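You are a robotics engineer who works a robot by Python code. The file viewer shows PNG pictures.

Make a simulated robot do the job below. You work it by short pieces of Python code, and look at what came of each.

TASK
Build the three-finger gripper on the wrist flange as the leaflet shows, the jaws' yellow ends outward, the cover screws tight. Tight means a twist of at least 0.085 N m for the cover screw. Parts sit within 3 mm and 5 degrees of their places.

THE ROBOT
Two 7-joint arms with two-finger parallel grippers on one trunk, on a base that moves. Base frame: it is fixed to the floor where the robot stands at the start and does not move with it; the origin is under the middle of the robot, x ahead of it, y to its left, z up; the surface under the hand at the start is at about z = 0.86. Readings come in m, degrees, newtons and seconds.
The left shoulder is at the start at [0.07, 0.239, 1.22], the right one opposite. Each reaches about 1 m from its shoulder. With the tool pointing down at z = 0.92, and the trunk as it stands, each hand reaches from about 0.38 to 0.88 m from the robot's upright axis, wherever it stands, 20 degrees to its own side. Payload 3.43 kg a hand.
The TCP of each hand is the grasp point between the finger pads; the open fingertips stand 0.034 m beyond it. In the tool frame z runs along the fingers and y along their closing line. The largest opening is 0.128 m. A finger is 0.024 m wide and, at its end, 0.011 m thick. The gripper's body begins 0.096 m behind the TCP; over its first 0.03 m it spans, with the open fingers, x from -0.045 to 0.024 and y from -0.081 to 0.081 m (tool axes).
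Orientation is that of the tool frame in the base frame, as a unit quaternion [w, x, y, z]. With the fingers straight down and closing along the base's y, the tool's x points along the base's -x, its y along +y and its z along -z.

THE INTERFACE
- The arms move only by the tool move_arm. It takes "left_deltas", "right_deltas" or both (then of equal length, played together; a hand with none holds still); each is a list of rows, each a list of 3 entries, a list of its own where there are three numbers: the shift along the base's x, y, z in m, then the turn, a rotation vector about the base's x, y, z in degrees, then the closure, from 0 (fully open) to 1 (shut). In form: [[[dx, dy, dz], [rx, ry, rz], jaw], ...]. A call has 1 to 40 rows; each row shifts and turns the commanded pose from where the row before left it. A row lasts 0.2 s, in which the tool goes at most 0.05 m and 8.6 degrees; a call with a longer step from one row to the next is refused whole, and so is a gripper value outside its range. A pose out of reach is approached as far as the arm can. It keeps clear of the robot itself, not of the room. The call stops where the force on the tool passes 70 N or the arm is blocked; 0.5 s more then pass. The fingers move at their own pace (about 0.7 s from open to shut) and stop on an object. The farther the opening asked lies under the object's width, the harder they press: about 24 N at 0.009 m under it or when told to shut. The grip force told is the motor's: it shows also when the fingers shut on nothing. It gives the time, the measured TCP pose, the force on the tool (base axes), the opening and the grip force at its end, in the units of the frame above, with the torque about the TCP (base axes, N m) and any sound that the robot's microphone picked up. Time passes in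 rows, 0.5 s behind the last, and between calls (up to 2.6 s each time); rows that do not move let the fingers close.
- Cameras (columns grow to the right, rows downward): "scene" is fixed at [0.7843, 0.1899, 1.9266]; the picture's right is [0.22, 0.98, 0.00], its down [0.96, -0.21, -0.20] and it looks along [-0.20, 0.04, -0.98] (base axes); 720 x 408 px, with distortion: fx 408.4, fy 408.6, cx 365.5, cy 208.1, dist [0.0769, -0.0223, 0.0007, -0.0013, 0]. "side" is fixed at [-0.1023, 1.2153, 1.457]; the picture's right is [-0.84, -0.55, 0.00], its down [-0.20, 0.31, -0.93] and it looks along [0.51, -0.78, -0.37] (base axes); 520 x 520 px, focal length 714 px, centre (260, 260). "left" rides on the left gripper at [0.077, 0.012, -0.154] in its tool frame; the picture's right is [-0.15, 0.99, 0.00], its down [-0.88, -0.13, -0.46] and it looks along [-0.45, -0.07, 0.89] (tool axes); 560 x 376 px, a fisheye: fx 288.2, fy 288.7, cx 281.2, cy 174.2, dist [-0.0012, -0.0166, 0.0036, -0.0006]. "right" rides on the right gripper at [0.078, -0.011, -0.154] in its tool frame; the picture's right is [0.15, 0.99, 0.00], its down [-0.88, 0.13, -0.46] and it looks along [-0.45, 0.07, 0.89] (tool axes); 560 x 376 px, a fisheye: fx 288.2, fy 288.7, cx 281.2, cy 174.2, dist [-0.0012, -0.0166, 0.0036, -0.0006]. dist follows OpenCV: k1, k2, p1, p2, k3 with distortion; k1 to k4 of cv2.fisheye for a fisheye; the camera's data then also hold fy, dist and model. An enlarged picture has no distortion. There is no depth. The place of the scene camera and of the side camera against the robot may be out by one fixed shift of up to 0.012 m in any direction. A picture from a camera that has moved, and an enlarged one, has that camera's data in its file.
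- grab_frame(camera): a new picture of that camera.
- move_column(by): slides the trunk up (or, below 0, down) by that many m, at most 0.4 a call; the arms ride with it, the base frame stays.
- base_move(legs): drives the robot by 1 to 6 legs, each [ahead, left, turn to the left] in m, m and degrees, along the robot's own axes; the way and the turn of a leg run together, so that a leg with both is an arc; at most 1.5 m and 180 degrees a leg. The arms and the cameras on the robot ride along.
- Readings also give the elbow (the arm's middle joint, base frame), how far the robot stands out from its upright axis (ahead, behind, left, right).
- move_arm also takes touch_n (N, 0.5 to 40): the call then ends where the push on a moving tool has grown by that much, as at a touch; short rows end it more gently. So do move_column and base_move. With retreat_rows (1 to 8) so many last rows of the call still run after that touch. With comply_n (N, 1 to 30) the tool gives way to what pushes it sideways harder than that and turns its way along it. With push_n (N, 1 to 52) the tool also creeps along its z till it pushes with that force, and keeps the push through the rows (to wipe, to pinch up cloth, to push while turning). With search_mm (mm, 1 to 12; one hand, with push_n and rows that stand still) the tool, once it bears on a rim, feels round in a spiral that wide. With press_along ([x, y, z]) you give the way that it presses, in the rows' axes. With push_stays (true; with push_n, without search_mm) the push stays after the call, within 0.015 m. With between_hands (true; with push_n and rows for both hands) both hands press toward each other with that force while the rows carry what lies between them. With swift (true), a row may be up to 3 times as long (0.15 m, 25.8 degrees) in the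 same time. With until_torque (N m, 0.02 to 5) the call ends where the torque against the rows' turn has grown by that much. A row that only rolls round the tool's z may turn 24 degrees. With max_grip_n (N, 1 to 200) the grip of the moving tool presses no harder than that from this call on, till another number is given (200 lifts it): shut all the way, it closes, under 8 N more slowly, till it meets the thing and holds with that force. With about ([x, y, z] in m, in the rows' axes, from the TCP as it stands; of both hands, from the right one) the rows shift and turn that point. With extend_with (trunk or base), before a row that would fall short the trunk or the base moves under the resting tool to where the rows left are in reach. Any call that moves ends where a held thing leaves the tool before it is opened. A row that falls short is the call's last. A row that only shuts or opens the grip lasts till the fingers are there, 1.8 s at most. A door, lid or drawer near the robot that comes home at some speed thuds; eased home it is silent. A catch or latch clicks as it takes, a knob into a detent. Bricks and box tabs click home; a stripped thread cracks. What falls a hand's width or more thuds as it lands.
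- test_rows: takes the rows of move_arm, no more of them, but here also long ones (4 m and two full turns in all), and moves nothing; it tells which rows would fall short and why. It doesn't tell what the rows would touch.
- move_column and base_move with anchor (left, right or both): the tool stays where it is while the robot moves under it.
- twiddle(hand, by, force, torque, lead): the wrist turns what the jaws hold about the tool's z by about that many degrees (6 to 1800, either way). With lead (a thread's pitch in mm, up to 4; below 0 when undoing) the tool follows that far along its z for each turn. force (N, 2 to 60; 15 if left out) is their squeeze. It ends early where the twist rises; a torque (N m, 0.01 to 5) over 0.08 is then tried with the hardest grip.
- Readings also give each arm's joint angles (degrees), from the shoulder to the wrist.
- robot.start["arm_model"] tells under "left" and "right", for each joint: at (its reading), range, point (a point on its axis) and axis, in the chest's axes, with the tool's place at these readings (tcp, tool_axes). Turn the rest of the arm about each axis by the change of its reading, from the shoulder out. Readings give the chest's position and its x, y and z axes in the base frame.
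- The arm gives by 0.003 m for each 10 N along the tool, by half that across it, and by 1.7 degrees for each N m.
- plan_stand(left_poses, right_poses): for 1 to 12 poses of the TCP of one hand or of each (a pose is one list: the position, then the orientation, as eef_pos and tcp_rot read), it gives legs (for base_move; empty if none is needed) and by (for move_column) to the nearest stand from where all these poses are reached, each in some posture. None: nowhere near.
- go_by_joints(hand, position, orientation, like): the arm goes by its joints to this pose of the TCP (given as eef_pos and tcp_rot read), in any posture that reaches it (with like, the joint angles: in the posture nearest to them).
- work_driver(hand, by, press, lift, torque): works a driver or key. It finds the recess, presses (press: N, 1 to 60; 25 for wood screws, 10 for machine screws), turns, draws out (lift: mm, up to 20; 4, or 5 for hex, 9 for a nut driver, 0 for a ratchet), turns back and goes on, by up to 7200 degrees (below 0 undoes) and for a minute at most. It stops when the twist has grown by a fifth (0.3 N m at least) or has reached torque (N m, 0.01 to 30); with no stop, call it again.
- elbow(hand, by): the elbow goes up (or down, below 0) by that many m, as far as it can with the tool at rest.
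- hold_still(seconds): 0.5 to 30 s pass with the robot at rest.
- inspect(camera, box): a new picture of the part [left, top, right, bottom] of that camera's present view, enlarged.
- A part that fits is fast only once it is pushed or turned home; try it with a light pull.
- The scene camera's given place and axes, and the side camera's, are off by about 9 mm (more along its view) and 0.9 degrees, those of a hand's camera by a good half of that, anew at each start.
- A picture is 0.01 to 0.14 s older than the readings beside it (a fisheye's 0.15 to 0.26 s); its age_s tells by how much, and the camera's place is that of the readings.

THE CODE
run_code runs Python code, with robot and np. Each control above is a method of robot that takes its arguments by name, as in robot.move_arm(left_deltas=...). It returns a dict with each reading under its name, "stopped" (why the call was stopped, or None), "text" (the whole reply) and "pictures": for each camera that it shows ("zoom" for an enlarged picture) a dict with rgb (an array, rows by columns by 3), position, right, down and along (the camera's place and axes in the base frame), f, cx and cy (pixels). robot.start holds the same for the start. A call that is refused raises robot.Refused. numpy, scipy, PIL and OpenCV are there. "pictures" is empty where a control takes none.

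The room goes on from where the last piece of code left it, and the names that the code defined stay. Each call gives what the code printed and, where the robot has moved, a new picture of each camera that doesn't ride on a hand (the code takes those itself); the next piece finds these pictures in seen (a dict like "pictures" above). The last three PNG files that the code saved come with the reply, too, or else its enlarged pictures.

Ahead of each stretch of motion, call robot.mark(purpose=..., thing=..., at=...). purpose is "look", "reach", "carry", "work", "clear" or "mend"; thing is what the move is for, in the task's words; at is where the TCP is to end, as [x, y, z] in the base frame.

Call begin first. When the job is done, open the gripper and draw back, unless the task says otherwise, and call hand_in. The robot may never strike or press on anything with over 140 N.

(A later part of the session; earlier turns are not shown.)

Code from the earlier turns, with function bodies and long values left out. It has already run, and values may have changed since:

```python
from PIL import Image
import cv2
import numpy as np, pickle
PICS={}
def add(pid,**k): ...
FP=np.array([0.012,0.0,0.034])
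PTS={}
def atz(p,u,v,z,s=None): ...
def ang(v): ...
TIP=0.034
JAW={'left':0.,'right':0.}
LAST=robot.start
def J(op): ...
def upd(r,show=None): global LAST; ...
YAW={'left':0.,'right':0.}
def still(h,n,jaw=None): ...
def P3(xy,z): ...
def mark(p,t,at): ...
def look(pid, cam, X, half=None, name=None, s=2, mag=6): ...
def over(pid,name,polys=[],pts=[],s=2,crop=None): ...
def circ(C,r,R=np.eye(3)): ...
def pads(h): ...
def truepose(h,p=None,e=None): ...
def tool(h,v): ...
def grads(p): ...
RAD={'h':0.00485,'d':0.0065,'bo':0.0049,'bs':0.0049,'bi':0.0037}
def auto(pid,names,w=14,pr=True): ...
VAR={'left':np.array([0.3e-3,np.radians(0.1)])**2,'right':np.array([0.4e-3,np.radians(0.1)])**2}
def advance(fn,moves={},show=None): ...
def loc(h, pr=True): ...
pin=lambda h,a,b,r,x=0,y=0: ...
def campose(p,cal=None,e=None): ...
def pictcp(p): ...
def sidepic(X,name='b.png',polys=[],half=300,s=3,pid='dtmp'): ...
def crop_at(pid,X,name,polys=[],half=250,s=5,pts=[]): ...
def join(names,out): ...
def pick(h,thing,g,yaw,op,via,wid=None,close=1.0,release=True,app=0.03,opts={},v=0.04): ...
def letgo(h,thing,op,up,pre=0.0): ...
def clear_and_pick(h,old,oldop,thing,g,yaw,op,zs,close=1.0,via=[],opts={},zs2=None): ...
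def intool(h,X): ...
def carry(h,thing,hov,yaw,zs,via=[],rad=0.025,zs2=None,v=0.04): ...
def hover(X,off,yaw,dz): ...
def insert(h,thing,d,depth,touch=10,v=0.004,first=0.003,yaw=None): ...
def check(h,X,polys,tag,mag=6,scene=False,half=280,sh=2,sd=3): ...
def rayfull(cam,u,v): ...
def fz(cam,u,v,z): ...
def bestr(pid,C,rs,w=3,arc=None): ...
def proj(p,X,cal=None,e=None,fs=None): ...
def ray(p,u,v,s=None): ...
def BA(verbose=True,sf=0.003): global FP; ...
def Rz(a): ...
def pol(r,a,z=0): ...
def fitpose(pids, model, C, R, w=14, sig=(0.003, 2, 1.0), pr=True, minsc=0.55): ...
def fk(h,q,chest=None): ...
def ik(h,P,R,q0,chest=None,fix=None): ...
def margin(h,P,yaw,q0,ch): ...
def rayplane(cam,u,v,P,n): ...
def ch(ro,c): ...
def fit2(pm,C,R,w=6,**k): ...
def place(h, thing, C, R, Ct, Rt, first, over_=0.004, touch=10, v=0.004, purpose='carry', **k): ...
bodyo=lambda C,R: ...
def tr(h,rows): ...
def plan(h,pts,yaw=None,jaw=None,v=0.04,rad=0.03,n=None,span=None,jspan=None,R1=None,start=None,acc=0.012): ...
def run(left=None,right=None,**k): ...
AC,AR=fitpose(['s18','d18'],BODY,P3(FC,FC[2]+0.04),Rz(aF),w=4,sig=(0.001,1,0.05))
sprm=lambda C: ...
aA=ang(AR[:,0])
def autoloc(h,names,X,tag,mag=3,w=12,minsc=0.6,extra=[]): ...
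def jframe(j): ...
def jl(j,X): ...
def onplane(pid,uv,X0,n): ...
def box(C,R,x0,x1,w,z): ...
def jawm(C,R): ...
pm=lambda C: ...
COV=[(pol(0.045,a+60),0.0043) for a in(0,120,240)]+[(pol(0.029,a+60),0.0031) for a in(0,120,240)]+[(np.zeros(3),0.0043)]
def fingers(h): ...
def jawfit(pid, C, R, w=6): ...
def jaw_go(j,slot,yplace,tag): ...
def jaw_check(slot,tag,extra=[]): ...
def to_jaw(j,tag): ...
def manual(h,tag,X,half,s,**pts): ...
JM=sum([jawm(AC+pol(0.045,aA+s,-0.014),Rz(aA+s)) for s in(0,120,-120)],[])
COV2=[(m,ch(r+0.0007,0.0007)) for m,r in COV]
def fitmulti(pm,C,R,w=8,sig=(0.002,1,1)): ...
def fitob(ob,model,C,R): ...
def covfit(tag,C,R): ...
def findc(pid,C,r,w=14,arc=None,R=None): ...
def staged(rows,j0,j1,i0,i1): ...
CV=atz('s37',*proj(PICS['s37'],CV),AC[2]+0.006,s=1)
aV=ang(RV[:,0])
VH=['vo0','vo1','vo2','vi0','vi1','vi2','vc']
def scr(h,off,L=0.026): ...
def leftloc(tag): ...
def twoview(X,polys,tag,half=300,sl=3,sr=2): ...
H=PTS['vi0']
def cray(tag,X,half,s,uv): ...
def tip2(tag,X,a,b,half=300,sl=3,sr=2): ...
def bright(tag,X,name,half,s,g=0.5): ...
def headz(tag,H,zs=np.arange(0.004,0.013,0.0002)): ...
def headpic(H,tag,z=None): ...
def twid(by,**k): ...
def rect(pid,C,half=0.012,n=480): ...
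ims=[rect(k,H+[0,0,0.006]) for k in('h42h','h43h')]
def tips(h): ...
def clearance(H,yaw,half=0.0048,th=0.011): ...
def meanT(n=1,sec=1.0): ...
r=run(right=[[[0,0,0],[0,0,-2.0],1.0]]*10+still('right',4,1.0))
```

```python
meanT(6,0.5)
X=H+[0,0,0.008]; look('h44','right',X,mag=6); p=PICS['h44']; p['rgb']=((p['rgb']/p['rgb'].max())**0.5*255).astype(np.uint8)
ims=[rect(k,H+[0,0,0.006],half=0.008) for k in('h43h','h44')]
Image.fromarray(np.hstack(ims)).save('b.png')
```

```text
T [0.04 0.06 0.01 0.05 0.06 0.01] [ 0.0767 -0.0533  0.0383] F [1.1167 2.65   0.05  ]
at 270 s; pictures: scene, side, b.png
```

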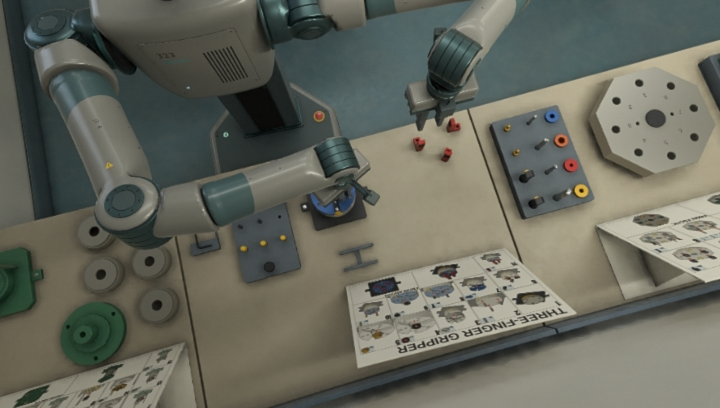

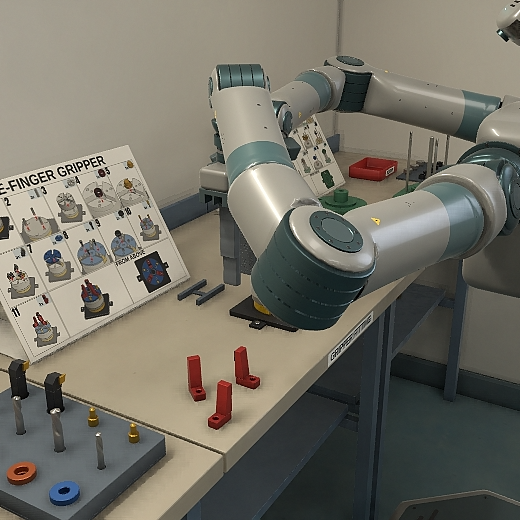

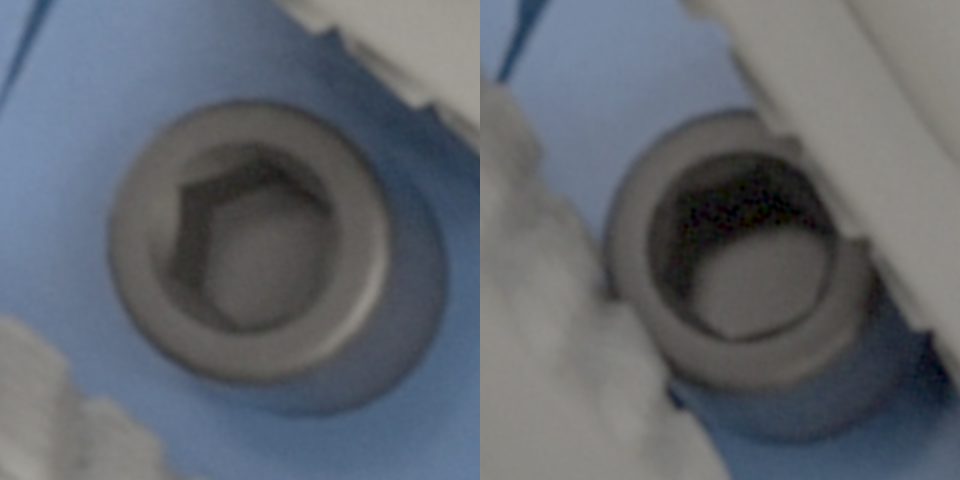

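```python
r=run(right=[[[0,0,0],[0,0,-3.0],1.0]]*8,until_torque=0.08)
meanT(3,0.5)
```

```text
r t 272.3 est [552.9 196.3 981.8] yaw -174.80 [-0.13 -0.31] read-pred [ 0.3  1.  -0.4] [ 0.04 -0.06  0.1 ] F [0.2, -1.1, 0.0] T [0.08, 0.02, 0.0] op 0.0084 g 23.6 stop: None
T [-0.04 -0.02 -0.01] [ 0.04    0.0333 -0.0233] F [ 0.5667 -0.8667 -0.1667]
at 274 s; pictures: scene, side
```

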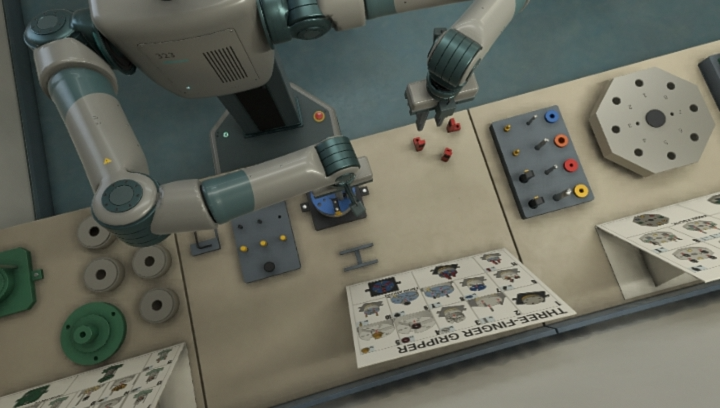

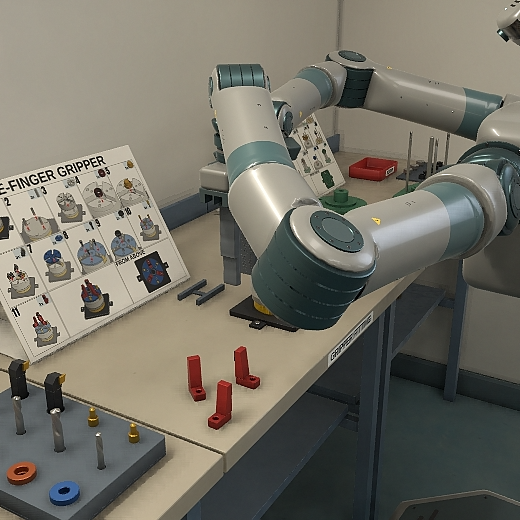

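```python
look('h45','right',X,mag=6); p=PICS['h45']; p['rgb']=((p['rgb']/p['rgb'].max())**0.5*255).astype(np.uint8)
ims=[rect(k,H+[0,0,0.006],half=0.008) for k in('h43h','h44','h45')]
Image.fromarray(np.hstack(ims)).save('b.png')
leftloc('l45x'); crop_at('l45x',H,'a.png',tips('right')+JM[4:8],half=350,s=3)
```

```text
l45x [('vo1', [3.0, 0.4], 0.99), ('vi1', [2.2, 0.4], 1.08), ('vc', [1.0, -0.0], 1.09), ('vo2', [-1.0, -0.4], 1.12), ('vi2', [-0.4, -0.0], 1.17)]
loc left [ 452.24  419.48 1069.14] yaw 1.94 [ 0.1  -0.14] shift [-0.1  -0.12  0.28] [ 0.01  0.02 -0.01] res {'f1': 0.5, 'f3': 0.3, 'vo1': 2.0, 'vi1': 1.2, 'vc': 0.1, 'vo2': 2.0, 'vi2': 1.3}
at 274 s; pictures: b.png, a.png
```

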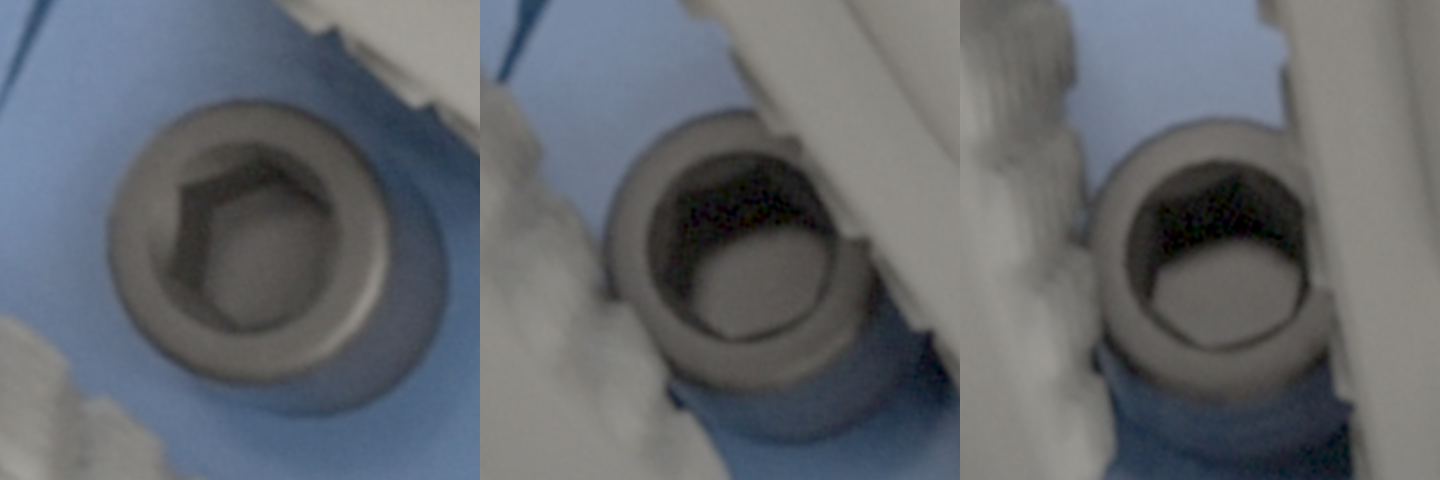

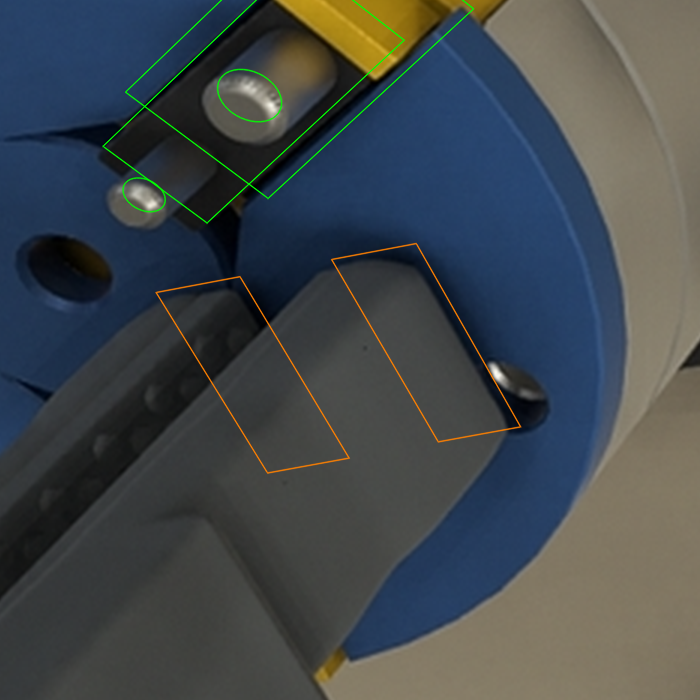

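```python
r=run(right=[[[0,0,0],[0,0,-3.0],1.0]]*4,until_torque=0.09)
print([l for l in r['text'].split('\n') if 'torque' in l or 'stop' in l])
```

```text
r t 275.3 est [553.  196.5 981.8] yaw 173.13 [-0.22 -0.22] read-pred [ 0.5  0.9 -0.3] [0.29 0.14 0.15] F [0.3, 1.2, -0.3] T [0.04, -0.01, 0.0] op 0.0078 g 24.3 stop: None
['left_wrist_torque: [0.01, 0.01, 0.02]', 'right_wrist_torque: [0.04, -0.01, 0.0]']
at 275 s; pictures: scene, side
```

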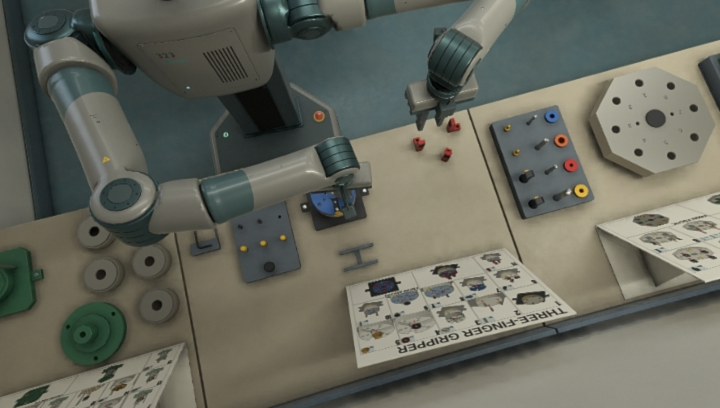

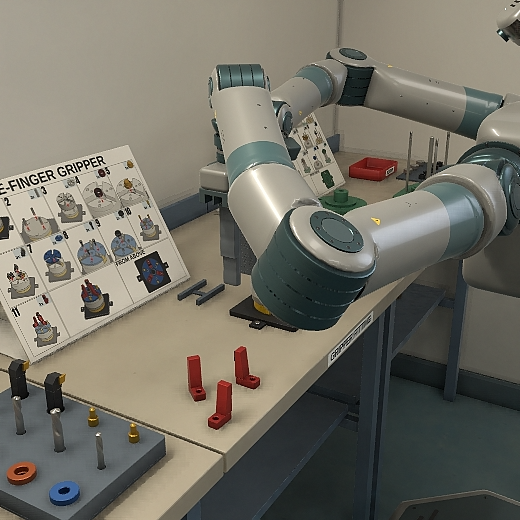

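```python
run(right=still('right',1,J(0.016)))
P=truepose('right')[0]; y0=YAW['right']; print(y0)
y0=-186.9; YAW['right']=y0
n=6; dy=(-68-y0)/n; dz=[0.002,0.0005,0,0,-0.0005,-0.002]
rows=[[[0,0,0.0015],[0,0,0],J(0.016)]]+[[[0,0,0.0],[0,0,dy],J(0.016)]]*n+[[[0,0,-0.0015],[0,0,0],J(0.016)]]+still('right',1,1.0)
run(right=rows)
r=run(right=[[[0,0,0],[0,0,-2.0],1.0]]*9,until_torque=0.10)
look('h46','right',X,mag=6); p=PICS['h46']; p['rgb']=((p['rgb']/p['rgb'].max())**0.5*255).astype(np.uint8)
ims=[rect(k,H+[0,0,0.006],half=0.008) for k in('h43h','h46')]
Image.fromarray(np.hstack(ims)).save('b.png')
```

```text
r t 275.8 est [553.2 196.4 981.9] yaw 173.12 [-0.2  -0.17] read-pred [ 1.3 -1.1  0.8] [ 0.11  0.22 -0.01] F [0.4, -1.1, -0.3] T [0.01, -0.01, 0.03] op 0.0158 g 0.1 stop: None
-186.87622039621692
r t 278.3 est [553.4 196.3 981.8] yaw -67.82 [ 0.25 -0.05] read-pred [ 1.3 -0.3 -0.9] [0.01 0.06 0.25] F [0.8, 1.8, 1.2] T [0.03, -0.09, 0.0] op 0.0076 g 23.8 stop: None
r t 279.6 est [554.5 196.1 981. ] yaw -72.59 [0.07 0.09] read-pred [0. 0. 0.] [0. 0. 0.] F [0.1, -0.6, -0.8] T [-0.02, -0.02, 0.0] op 0.0076 g 24.3 stop: stopped in row 4 (right hand): the torque grew by the amount asked; the commanded pose is now the measured one
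   >> stopped in row 4 (right hand): the torque grew by the amount asked; the commanded pose is now the measured one
at 280 s; pictures: scene, side, b.png
```

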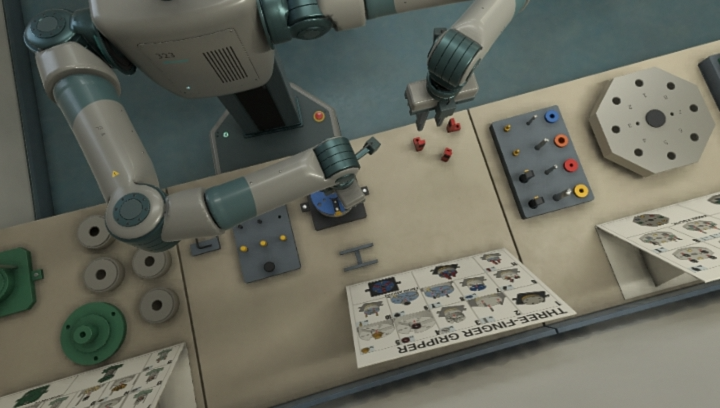

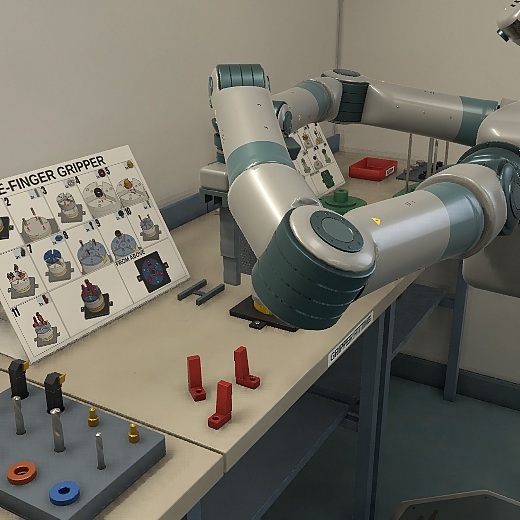

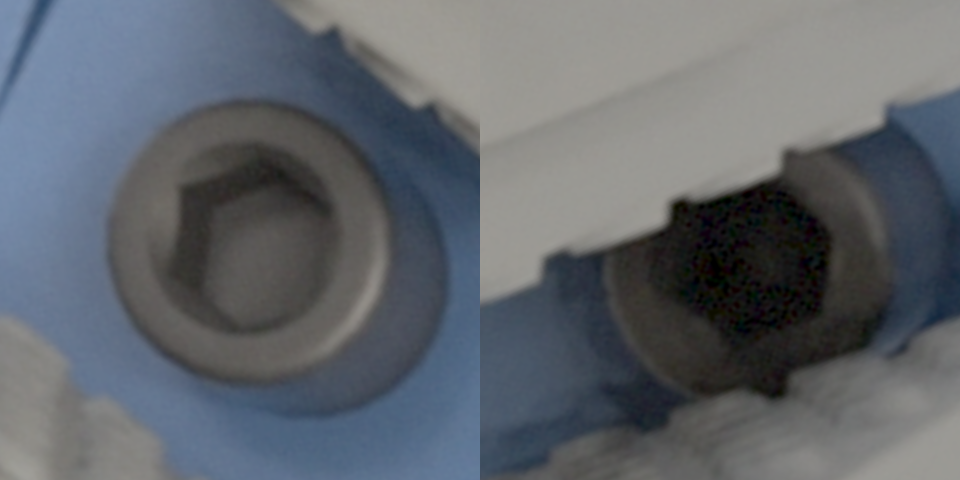

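```python
def fetch(old,thing,X,depth,op=0.024,oldop=0.018,zs=1.012,yaw=0):
    P=truepose('right')[0]; mark('clear',old,P3(P,zs))
    if LAST['right_opening']<oldop-0.004: run(right=still('right',1,J(oldop)))
    g=np.array(X)+[0,0,TIP-depth]; mark('reach',thing,g)
    rows=plan('right',[P3(P,zs),P3(g,zs-0.012),g],yaw,J(op),rad=0.02,span=(1,2),jspan=(1,2))
    return run(right=rows+still('right',1,1.0))
def remeasure(tag):
    global CV,aV
    look(tag,'scene',AC); mod=[COV2[i] for i in FREE]
    C,R=fitmulti([(tag,mod)],CV,Rz(aV),w=4,sig=(0.002,2,0.01)); CV=atz(tag,*proj(PICS[tag],C),AC[2]+0.006,s=1); aV=ang(R[:,0]); print('cover',(CV-AC)*1000,aV)
    for i in range(3): PTS['vo%d'%i]=CV+Rz(aV)@COV[i][0]; PTS['vi%d'%i]=CV+Rz(aV)@COV[3+i][0]
    PTS['vc']=CV.copy()
def inhand(tag,X,r,rh=['rh1','rh2','rh3']):
    look(tag,'right',tool('right',[0.02,0,0.03]),mag=2.6); auto(tag,rh,w=10); loc('right')
    Y=tool('right',[0,0,0.03]); look(tag+'b','right',Y,mag=6); p=PICS[tag+'b']; p['rgb']=((p['rgb']/p['rgb'].max())**0.6*255).astype(np.uint8)
    crop_at(tag+'b',Y,'t2.png',pads('right')+[circ(X,r)],half=300,s=2); print('in tool',intool('right',X)*1000)
fetch('cover screw','cover screw',PTS['s2'],0.0055)
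FREE=[0,1,2,4,5,6]; remeasure('s47')
crop_at('s47',AC,'t1.png',[circ(PTS[k],RAD[k.rstrip('012')][0][0]) for k in VH]+sum([jawm(CV+pol(0.045,aV+s,-0.02),Rz(aV+s))[2:] for s in(0,120,-120)],[]),half=400,s=3)
inhand('r47',PTS['s2'],0.0048,['rh1','rh3']); join(['t1.png','t2.png'],'a.png')
```

```text
r t 280.1 est [554.5 196.3 981. ] yaw -72.59 [0.06 0.16] read-pred [-0.1  0.4  0. ] [-0.02  0.16  0.  ] F [-0.1, 0.3, 0.8] T [0.01, 0.03, -0.02] op 0.0179 g 0.1 stop: None
r t 284.2 est [559.9 -28.  919.2] yaw 0.08 [-0.    0.23] read-pred [-1.   1.4  1.7] [0.   0.34 0.11] F [0.1, 0.2, 0.0] T [0.02, 0.0, 0.02] op 0.0085 g 23.9 stop: None
fit [539.89 170.48 944.63] yaw 2.40 zaxis [-0. -0.] res [0.1, 0.2, 0.2, 0.1, 0.1, 0.1]
cover [0.0328 0.821  6.    ] 2.398376412997893
r47 [('rh1', [1.0, 1.0], np.float64(1.18)), ('rh3', [-0.8, -0.0], np.float64(1.36))]
loc right [559.72 -28.15 920.03] yaw -0.00 [0.   0.27] shift [-0.2  -0.16  0.8 ] [ 0.    0.04 -0.08] res {'rh1': 0.2, 'rh3': 0.2}
in tool [-1.1656 -0.9104 30.6438]
at 284 s; pictures: scene, side, a.png
```

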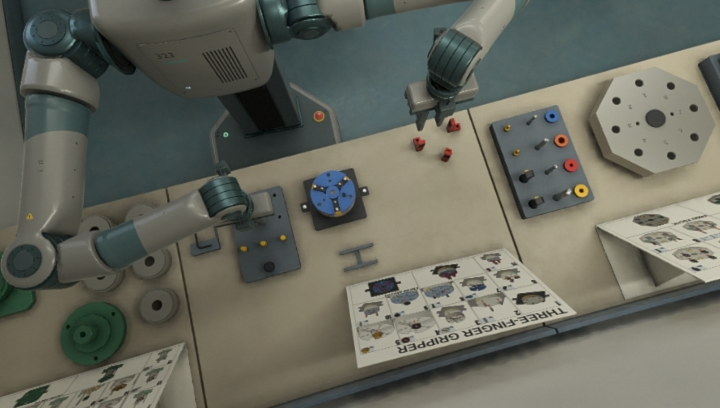

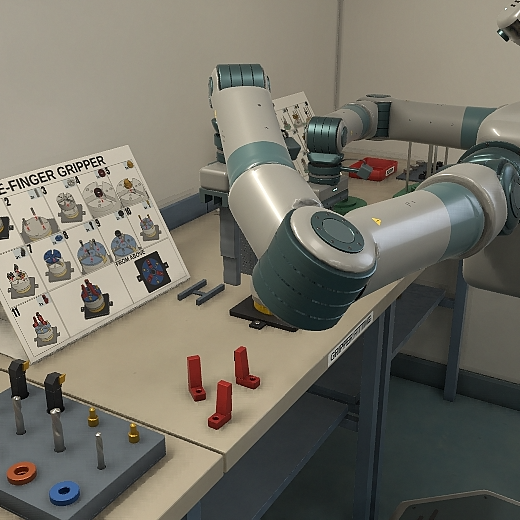

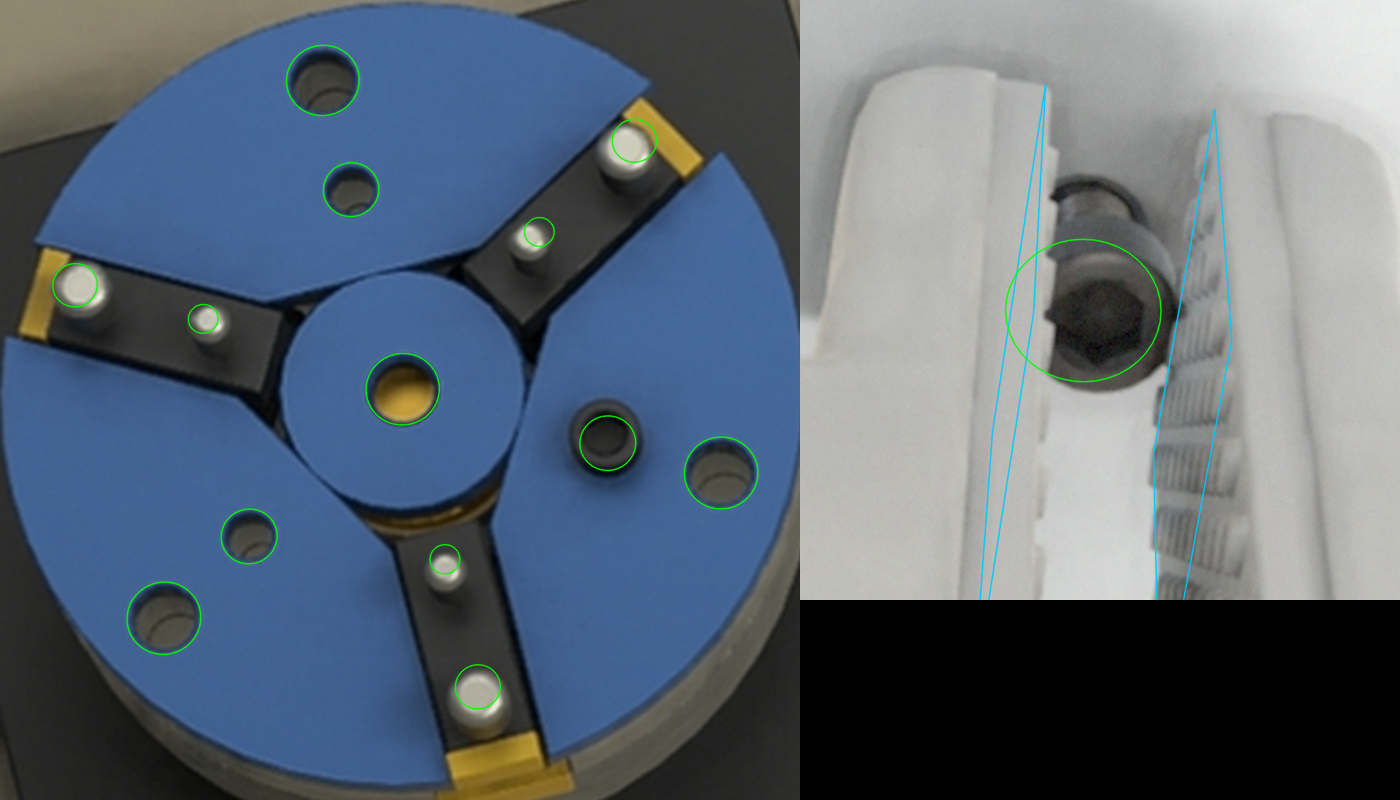

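```python
def heldtop(tag,uv,z):
    Y=tool('right',[0,0,0.03]); o,d=cray(tag+'b',Y,300,2,uv); W=o+d*(z-o[2])/d[2]; f=intool('right',W); print('top in tool',f*1000); f[1]=0.0004; return f
off=heldtop('r47',(307,320),PTS['s2'][2]); H=PTS['vi1']
def hover_check(thing,H,off,L,tag,zs=1.03,dz=0.005,model=None,r=0.0038,vis=None):
    carry('right',thing,hover(H,off+[0,0,L],0,dz),0,zs)
    autoloc('right',[k for k in VISR],AC,'r'+tag,mag=2.6,minsc=0.7); leftloc('l'+tag)
    X=H+[0,0,0.01]; pol_=(scr('right',off,L) if model is None else model())+[(circ(H,r),(255,0,0))]
    look('c'+tag+'h','right',X,mag=6); look('c'+tag+'l','left',X,mag=6)
    for k in 'hl':
        p=PICS['c'+tag+k]; p['rgb']=((p['rgb']/p['rgb'].max())**0.6*255).astype(np.uint8)
    crop_at('c'+tag+'h',X,'t1.png',pol_,half=300,s=3); crop_at('c'+tag+'l',X,'t2.png',pol_,half=300,s=5); join(['t1.png','t2.png'],'a.png')
    print('tip-hole',(tool('right',off+[0,0,L])-H)*1000)
VISR=['vo0','vo1','vo2','vi2','vc']; LV=['vo1','vo0','vc','vo2','vi2']
hover_check('cover screw',H,off,0.024,'48')
```

```text
top in tool [-1.5287  0.6236 30.6423]
r t 287.1 est [ 510.1  167.3 1006.2] yaw 0.04 [ 0.04 -0.04] read-pred [ 0.7 -2.1  1.1] [ 0.11 -0.11  0.11] F [0.7, -0.5, -0.4] T [-0.01, -0.01, 0.0] op 0.0085 g 24.2 stop: None
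r48 [('vo1', [-0.2, -1.0], 0.9), ('vo2', [0.2, -0.8], 0.99), ('vc', [3.0, -1.6], 0.95)]
loc right [ 510.5   167.24 1006.4 ] yaw -0.01 [ 0.05 -0.05] shift [ 0.36 -0.07  0.17] [ 0.01 -0.01 -0.05] res {'vo1': 0.5, 'vo2': 0.3, 'vc': 2.7}
l48 [('vo1', [-2.4, 1.4], 0.99), ('vo0', [-2.2, 1.6], 1.03), ('vc', [-1.4, 1.0], 1.16), ('vo2', [-1.8, 1.8], 1.09), ('vi2', [-2.0, 1.8], 1.21)]
loc left [ 452.52  419.46 1068.15] yaw 1.89 [ 0.11 -0.15] shift [ 0.29 -0.02 -0.99] [ 0.01 -0.   -0.04] res {'f1': 0.1, 'f3': 0.3, 'vo1': 0.2, 'vo0': 0.8, 'vc': 0.7, 'vo2': 0.2, 'vi2': 0.2}
tip-hole [ 0.8959 -1.6203  6.0386]
at 287 s; pictures: scene, side, a.png
```

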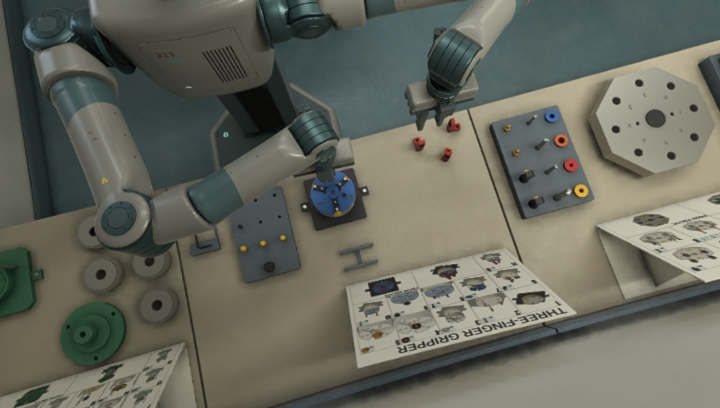

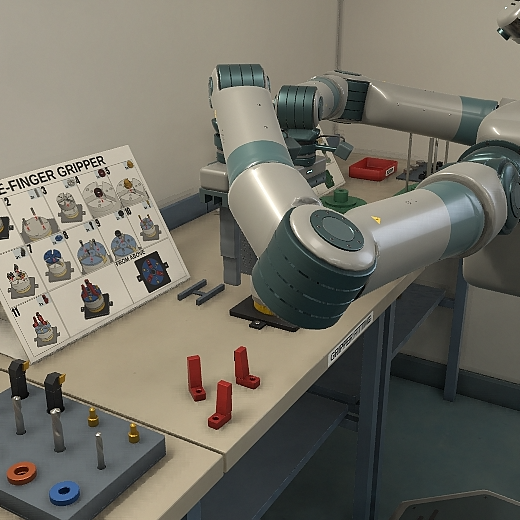

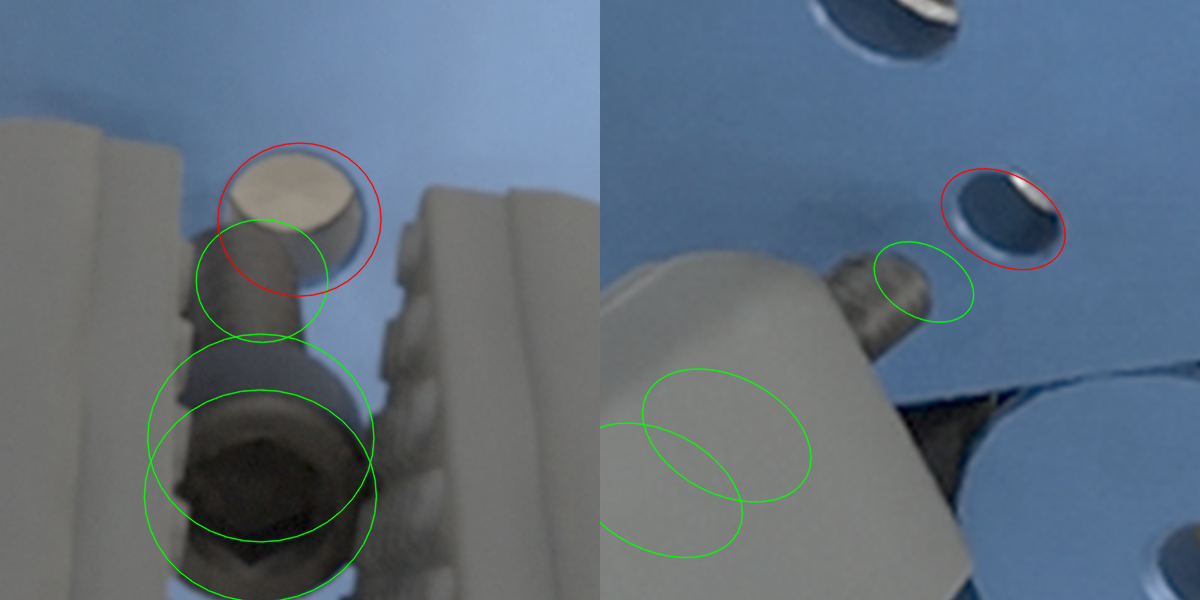

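```python
X=H+[0,0,0.01]
W,e=tip2('c48',X,(235,289),(882,293),sl=5,sr=3); print((W-H)*1000,e,intool('right',W)*1000)
def seat(W,off,H,thing,final,touch=4,straighten=0.008):
    # tip W into H first, then the head over H; ends with the part's top 'final' above H
    P=truepose('right')[0]; top=tool('right',off); h0=W[2]-H[2]
    a=P+P3(H-W,-(h0-0.002)); b=P3(a,a[2]-0.0045); c=P+P3(H-top,-(h0+straighten)); d=P3(c,P[2]-(top[2]-H[2]-final))
    pts=[a,b]+([c] if c[2]>d[2]+0.001 else [])+[d]
    mark('carry',thing,d); r=run(right=plan('right',pts,0,v=0.003,rad=0.001),touch_n=touch); print('sank',((P-truepose('right')[0])[2]*1000).round(1),'of',((P-d)[2]*1000).round(1)); return r
r=seat(W,off,H,'cover screw',0.0085)
autoloc('right',VISR,AC,'r49',mag=2.6,minsc=0.7); z=headpic(H,'h49'); print('tips over cover',(tool('right',[0,0.0004,TIP])-H)*1000)
```

```text
[ 0.5518 -2.8954  7.9348] [0.14 0.14] [-1.1865 -0.8736 52.7448]
r t 289.6 est [508.6 169.2 986. ] yaw 0.07 [ 0.02 -0.09] read-pred [0. 0. 0.] [-0.05 -0.07  0.13] F [0.7, 0.0, -0.1] T [-0.03, -0.01, -0.03] op 0.0084 g 24.3 stop: stopped in row 8 (right hand): the force on the tool changed by as much as was asked; the commanded pose now lies on the row's line, as far along as the tool got
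   >> stopped in row 8 (right hand): the force on the tool changed by as much as was asked; the commanded pose now lies on the row's line, as far along as the tool got
sank 20.4 of 21.5
r49 [('vo1', [0.4, -0.6], 0.77), ('vo2', [-0.6, 1.0], 0.99), ('vc', [0.4, 0.2], 0.78)]
loc right [509.08 169.15 985.06] yaw 0.06 [ 0.05 -0.04] shift [ 0.48 -0.05 -0.94] [ 0.04  0.05 -0.01] res {'vo1': 0.3, 'vo2': 0.5, 'vc': 0.2}
head top over cover 9.2
tips over cover [-2.0689  0.2834  5.3459]
at 290 s; pictures: scene, side, a.png
```

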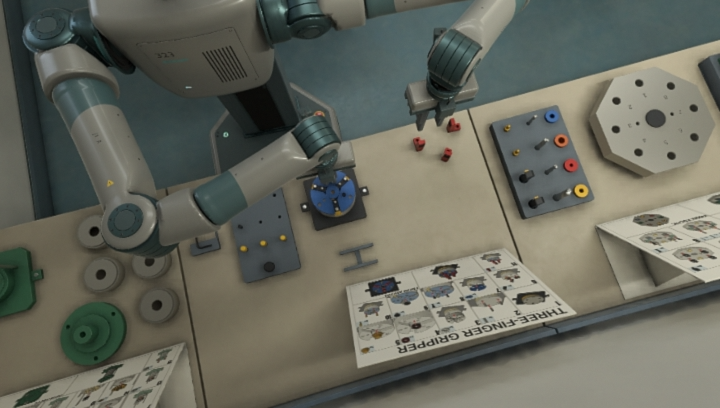

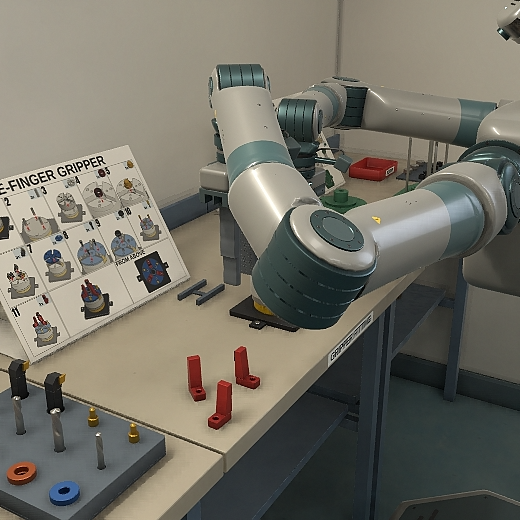

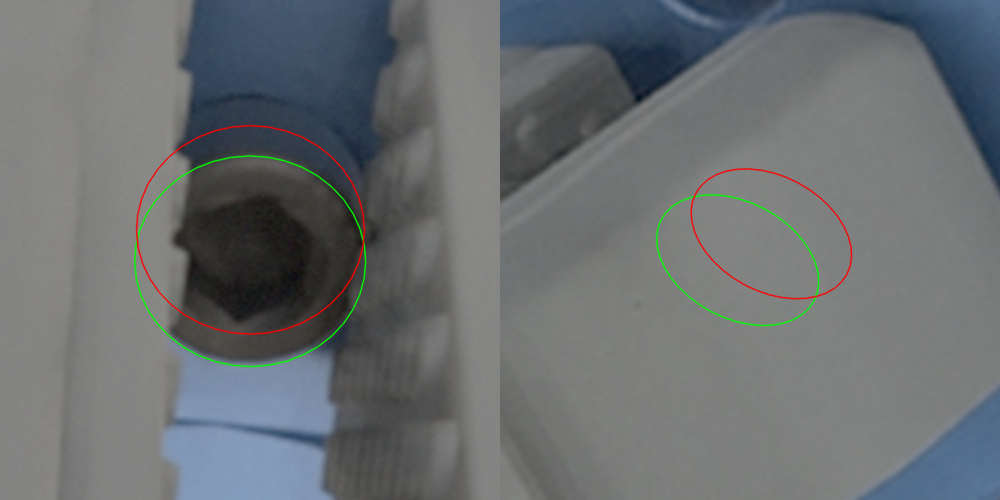

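```python
def screw(H,tipz=0.0036,by=1800):
    d=H+[0,0,tipz]-tool('right',[0,0.0004,TIP]); mark('work','cover screw',truepose('right')[0]+d)
    run(right=still('right',1,J(0.016))+[[d.tolist(),[0,0,0],J(0.016)]])
    return twid(by,force=15,torque=0.12,lead=0.05)
r=screw(H)
look('r50','right',AC,mag=2.6); over('r50','b.png',[circ(PTS[k],RAD[k.rstrip('012')][0][0]) for k in VH],[PTS['boltL'],PTS['boltR']],s=1)
leftloc('l50'); crop_at('l50',AC,'a.png',tips('right'),half=400,s=2)
```

```text
r t 290.8 est [511.1 169.  983.4] yaw 0.07 [ 0.05 -0.05] read-pred [-0.5  1.3  0.5] [-0.05 -0.07  0.06] F [-0.2, 0.4, 0.1] T [0.0, -0.02, 0.0] op 0.0164 g 0.1 stop: None
r t 355.9 est [513.5 168.3 981. ] yaw 129.95 [-0.1  -0.21] read-pred [0. 0. 0.] [0. 0. 0.] F [0.3, 0.4, 0.0] T [0.03, 0.0, -0.02] op 0.0157 g 0.1 stop: None
   >> fingers rolled: 1310.0 | strokes: 8
[108.0, -11.8, -95.4, 97.7, -73.8, 79.1, 157.0]
l50 [('vo1', [-7.0, 4.0], 0.71), ('vo0', [-0.6, 0.2], 1.04), ('vc', [0.8, 1.4], 1.18), ('vo2', [2.6, 3.0], 0.91), ('vi2', [1.6, 2.6], 1.25)]
loc left [ 452.32  419.66 1068.19] yaw 1.77 [ 0.11 -0.15] shift [-0.2   0.2   0.04] [-0.    0.   -0.12] res {'f1': 0.3, 'f3': 0.3, 'vo0': 2.1, 'vc': 0.5, 'vo2': 1.6, 'vi2': 0.8}
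at 356 s; pictures: scene, side, b.png, a.png
```

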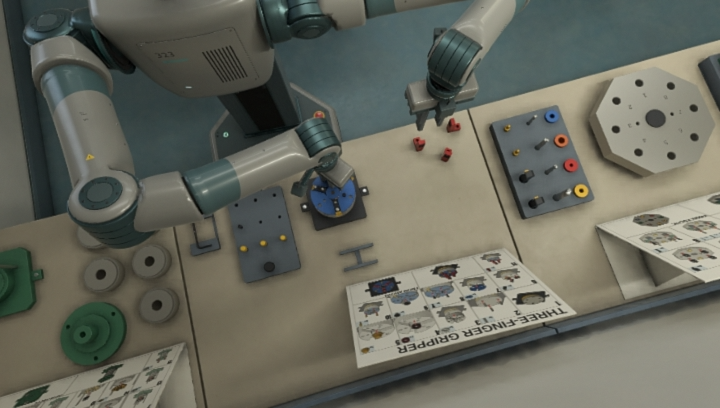

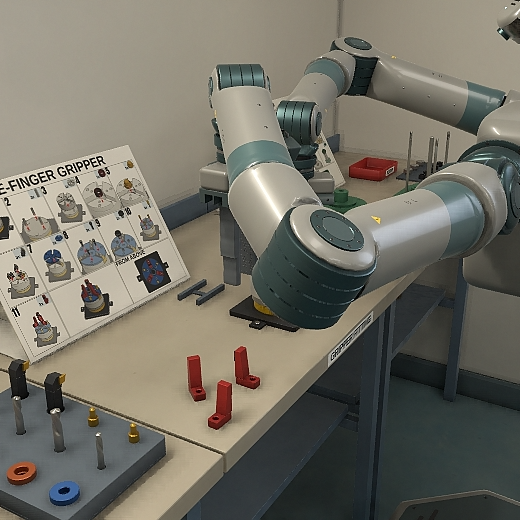

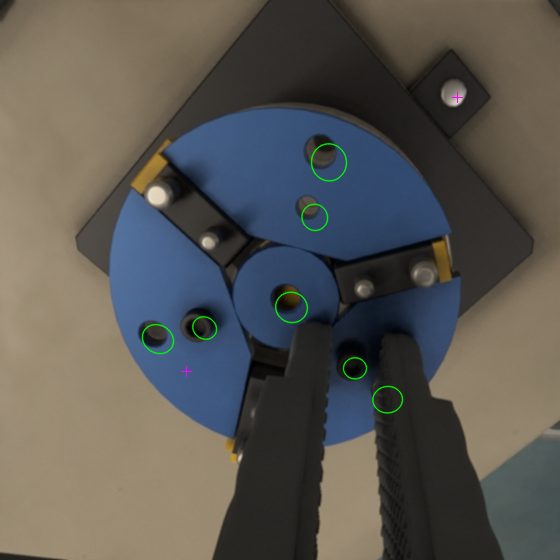

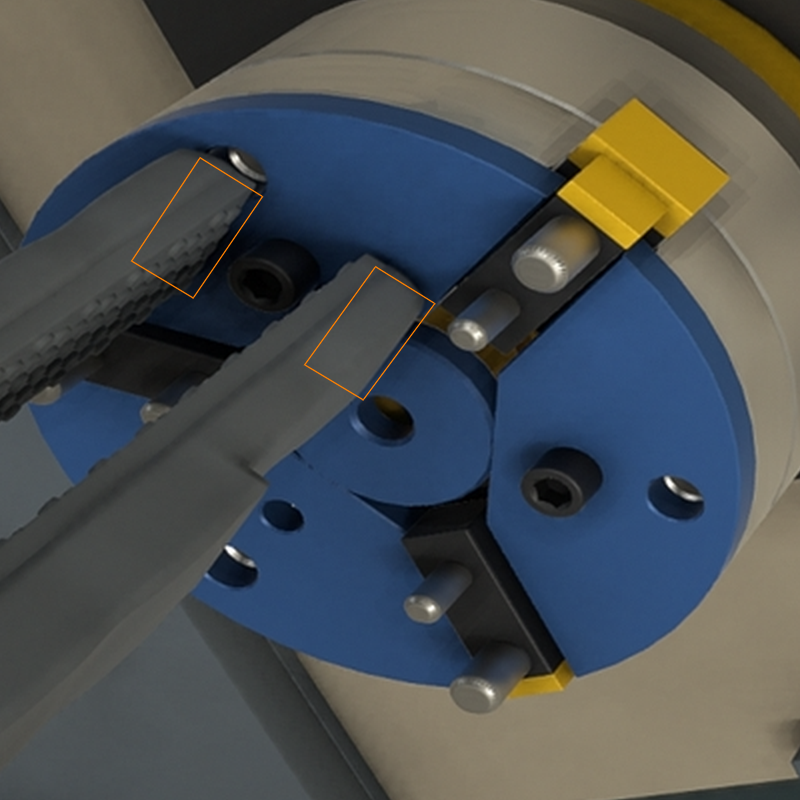

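```python
for k,v in PTS.items(): print(k,np.round(np.array(v)*1000,1))
print(RAD)
```

```text
bi1 [615.6 371.6 900.2]
bi2 [617.5 421.6 900.1]
bi3 [659.8 394.9 900.2]
bo1 [607.2 358.1 900.1]
bo2 [610.1 435.7 900.2]
bo3 [675.8 394.2 900.2]
boltL [536.  251.5 868.3]
boltR [544.6  87.9 868.4]
bs1 [595.3 397.5 886.4]
bs2 [647.6 364.2 886.4]
bs3 [650.1 426.4 886.3]
cc [847.2  38.6 865.9]
ci1 [834.7  12.6 866. ]
ci2 [831.   62.6 866. ]
ci3 [876.2  40.6 866. ]
co1 [827.7  -1.9 866. ]
co2 [822.1  75.8 865.9]
co3 [892.3  41.9 866. ]
d1 [498.2 167.6 899.3]
d2 [559.2 207.3 899.3]
d3 [562.9 134.8 899.2]
f1 [431.4 420.7 871.8]
f2 [416.5 535.4 871.8]
f3 [479.4 493.4 871.9]
h1 [520.7 200.  899. ]
h2 [523.9 137.9 899.1]
h3 [576.  171.6 899.1]
jAb [498.4 334.  891.9]
jAs [481.1 338.2 891.7]
jBb [573.8 538.7 891.9]
jBs [586.3 551.9 891.7]
jCb [697.4 251.  891.9]
jCs [680.  255.5 891.7]
knob [680.2 -22.6 897.6]
p1 [503.7 -82.2 893.1]
p2 [501.  -32.4 893.1]
p3 [498.5  17.6 893.1]
pist [658.4 143.4 878.7]
s1 [563.5 -78.8 889.4]
s2 [560.7 -29.1 889.4]
s3 [558.2  20.9 889.4]
spr [691.4 540.8 872.1]
y1 [623.1 -75.6 907.1]
y2 [620.6 -25.8 907.1]
y3 [617.9  24.1 907.2]
rh1 [503.7 -82.2 875.9]
rh2 [501.  -32.4 875.9]
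rh3 [498.5  17.6 875.9]
ao0 [560.5 209.8 939.7]
ai0 [553.2 195.6 939.7]
as0 [576.1 171.6 925.7]
ao1 [495.2 167.3 939.7]
ai1 [511.2 168.1 939.7]
as1 [520.5 199.9 925.7]
ao2 [564.7 132.  939.7]
ai2 [556.  145.4 939.7]
as2 [523.8 137.6 925.7]
jb1 [515.5 206.8 957.4]
vo0 [561.  210.4 945.7]
vi0 [553.6 196.2 945.7]
vo1 [495.2 168.6 945.7]
vi1 [511.2 169.3 945.7]
vo2 [564.3 132.5 945.7]
vi2 [555.7 146.  945.7]
vc [540.2 170.5 945.7]
qBb [515.6 206.9 956.9]
qBs [525.4 191.8 956.9]
qCs [528.3 146.4 957. ]
qCb [520.  130.4 956.5]
qAs [567.9 171.3 956.8]
qAb [585.8 172.2 956.8]
{'h': 0.005, 'd': 0.0065, 'bo': 0.0049, 'bs': 0.0049, 'bi': 0.0037, 'rh': 0.0044, 'boltL': 0.004, 'boltR': 0.004, 'ao': [(0.00505, 0), (0.0042499999999999994, -0.0008)], 'ai': [(0.00385, 0), (0.00305, -0.0008)], 'as': [(0.00505, 0), (0.0042499999999999994, -0.0008)], 'co': 0.0043, 'ci': 0.0031, 'cc': 0.0043, 'jAb': 0.0028, 'jBb': 0.0028, 'jCb': 0.0028, 'jAs': 0.0018, 'jBs': 0.0018, 'jCs': 0.0018, 'f': [(0.005, 0), (0.0042, -0.0008)], 'vo': [(0.005, 0), (0.0043, -0.0007)], 'vi': [(0.0038, 0), (0.0031, -0.0007)], 'vc': [(0.005, 0), (0.0043, -0.0007)]}
at 356 s; pictures: none, as the robot has not moved
```

```python
print(LV,VISR,FREE)
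look('q1s','scene',AC); look('q1l','left',AC,mag=6); look('q1r','right',PTS['vi1'],mag=2.6)
crop_at('q1s',AC,'a.png',half=400,s=4); crop_at('q1l',AC,'b.png',half=450,s=2); crop_at('q1r',PTS['vi1'],'c.png',half=450,s=2)
```

```text
['vo1', 'vo0', 'vc', 'vo2', 'vi2'] ['vo0', 'vo1', 'vo2', 'vi2', 'vc'] [0, 1, 2, 4, 5, 6]
at 356 s; pictures: a.png, b.png, c.png
```

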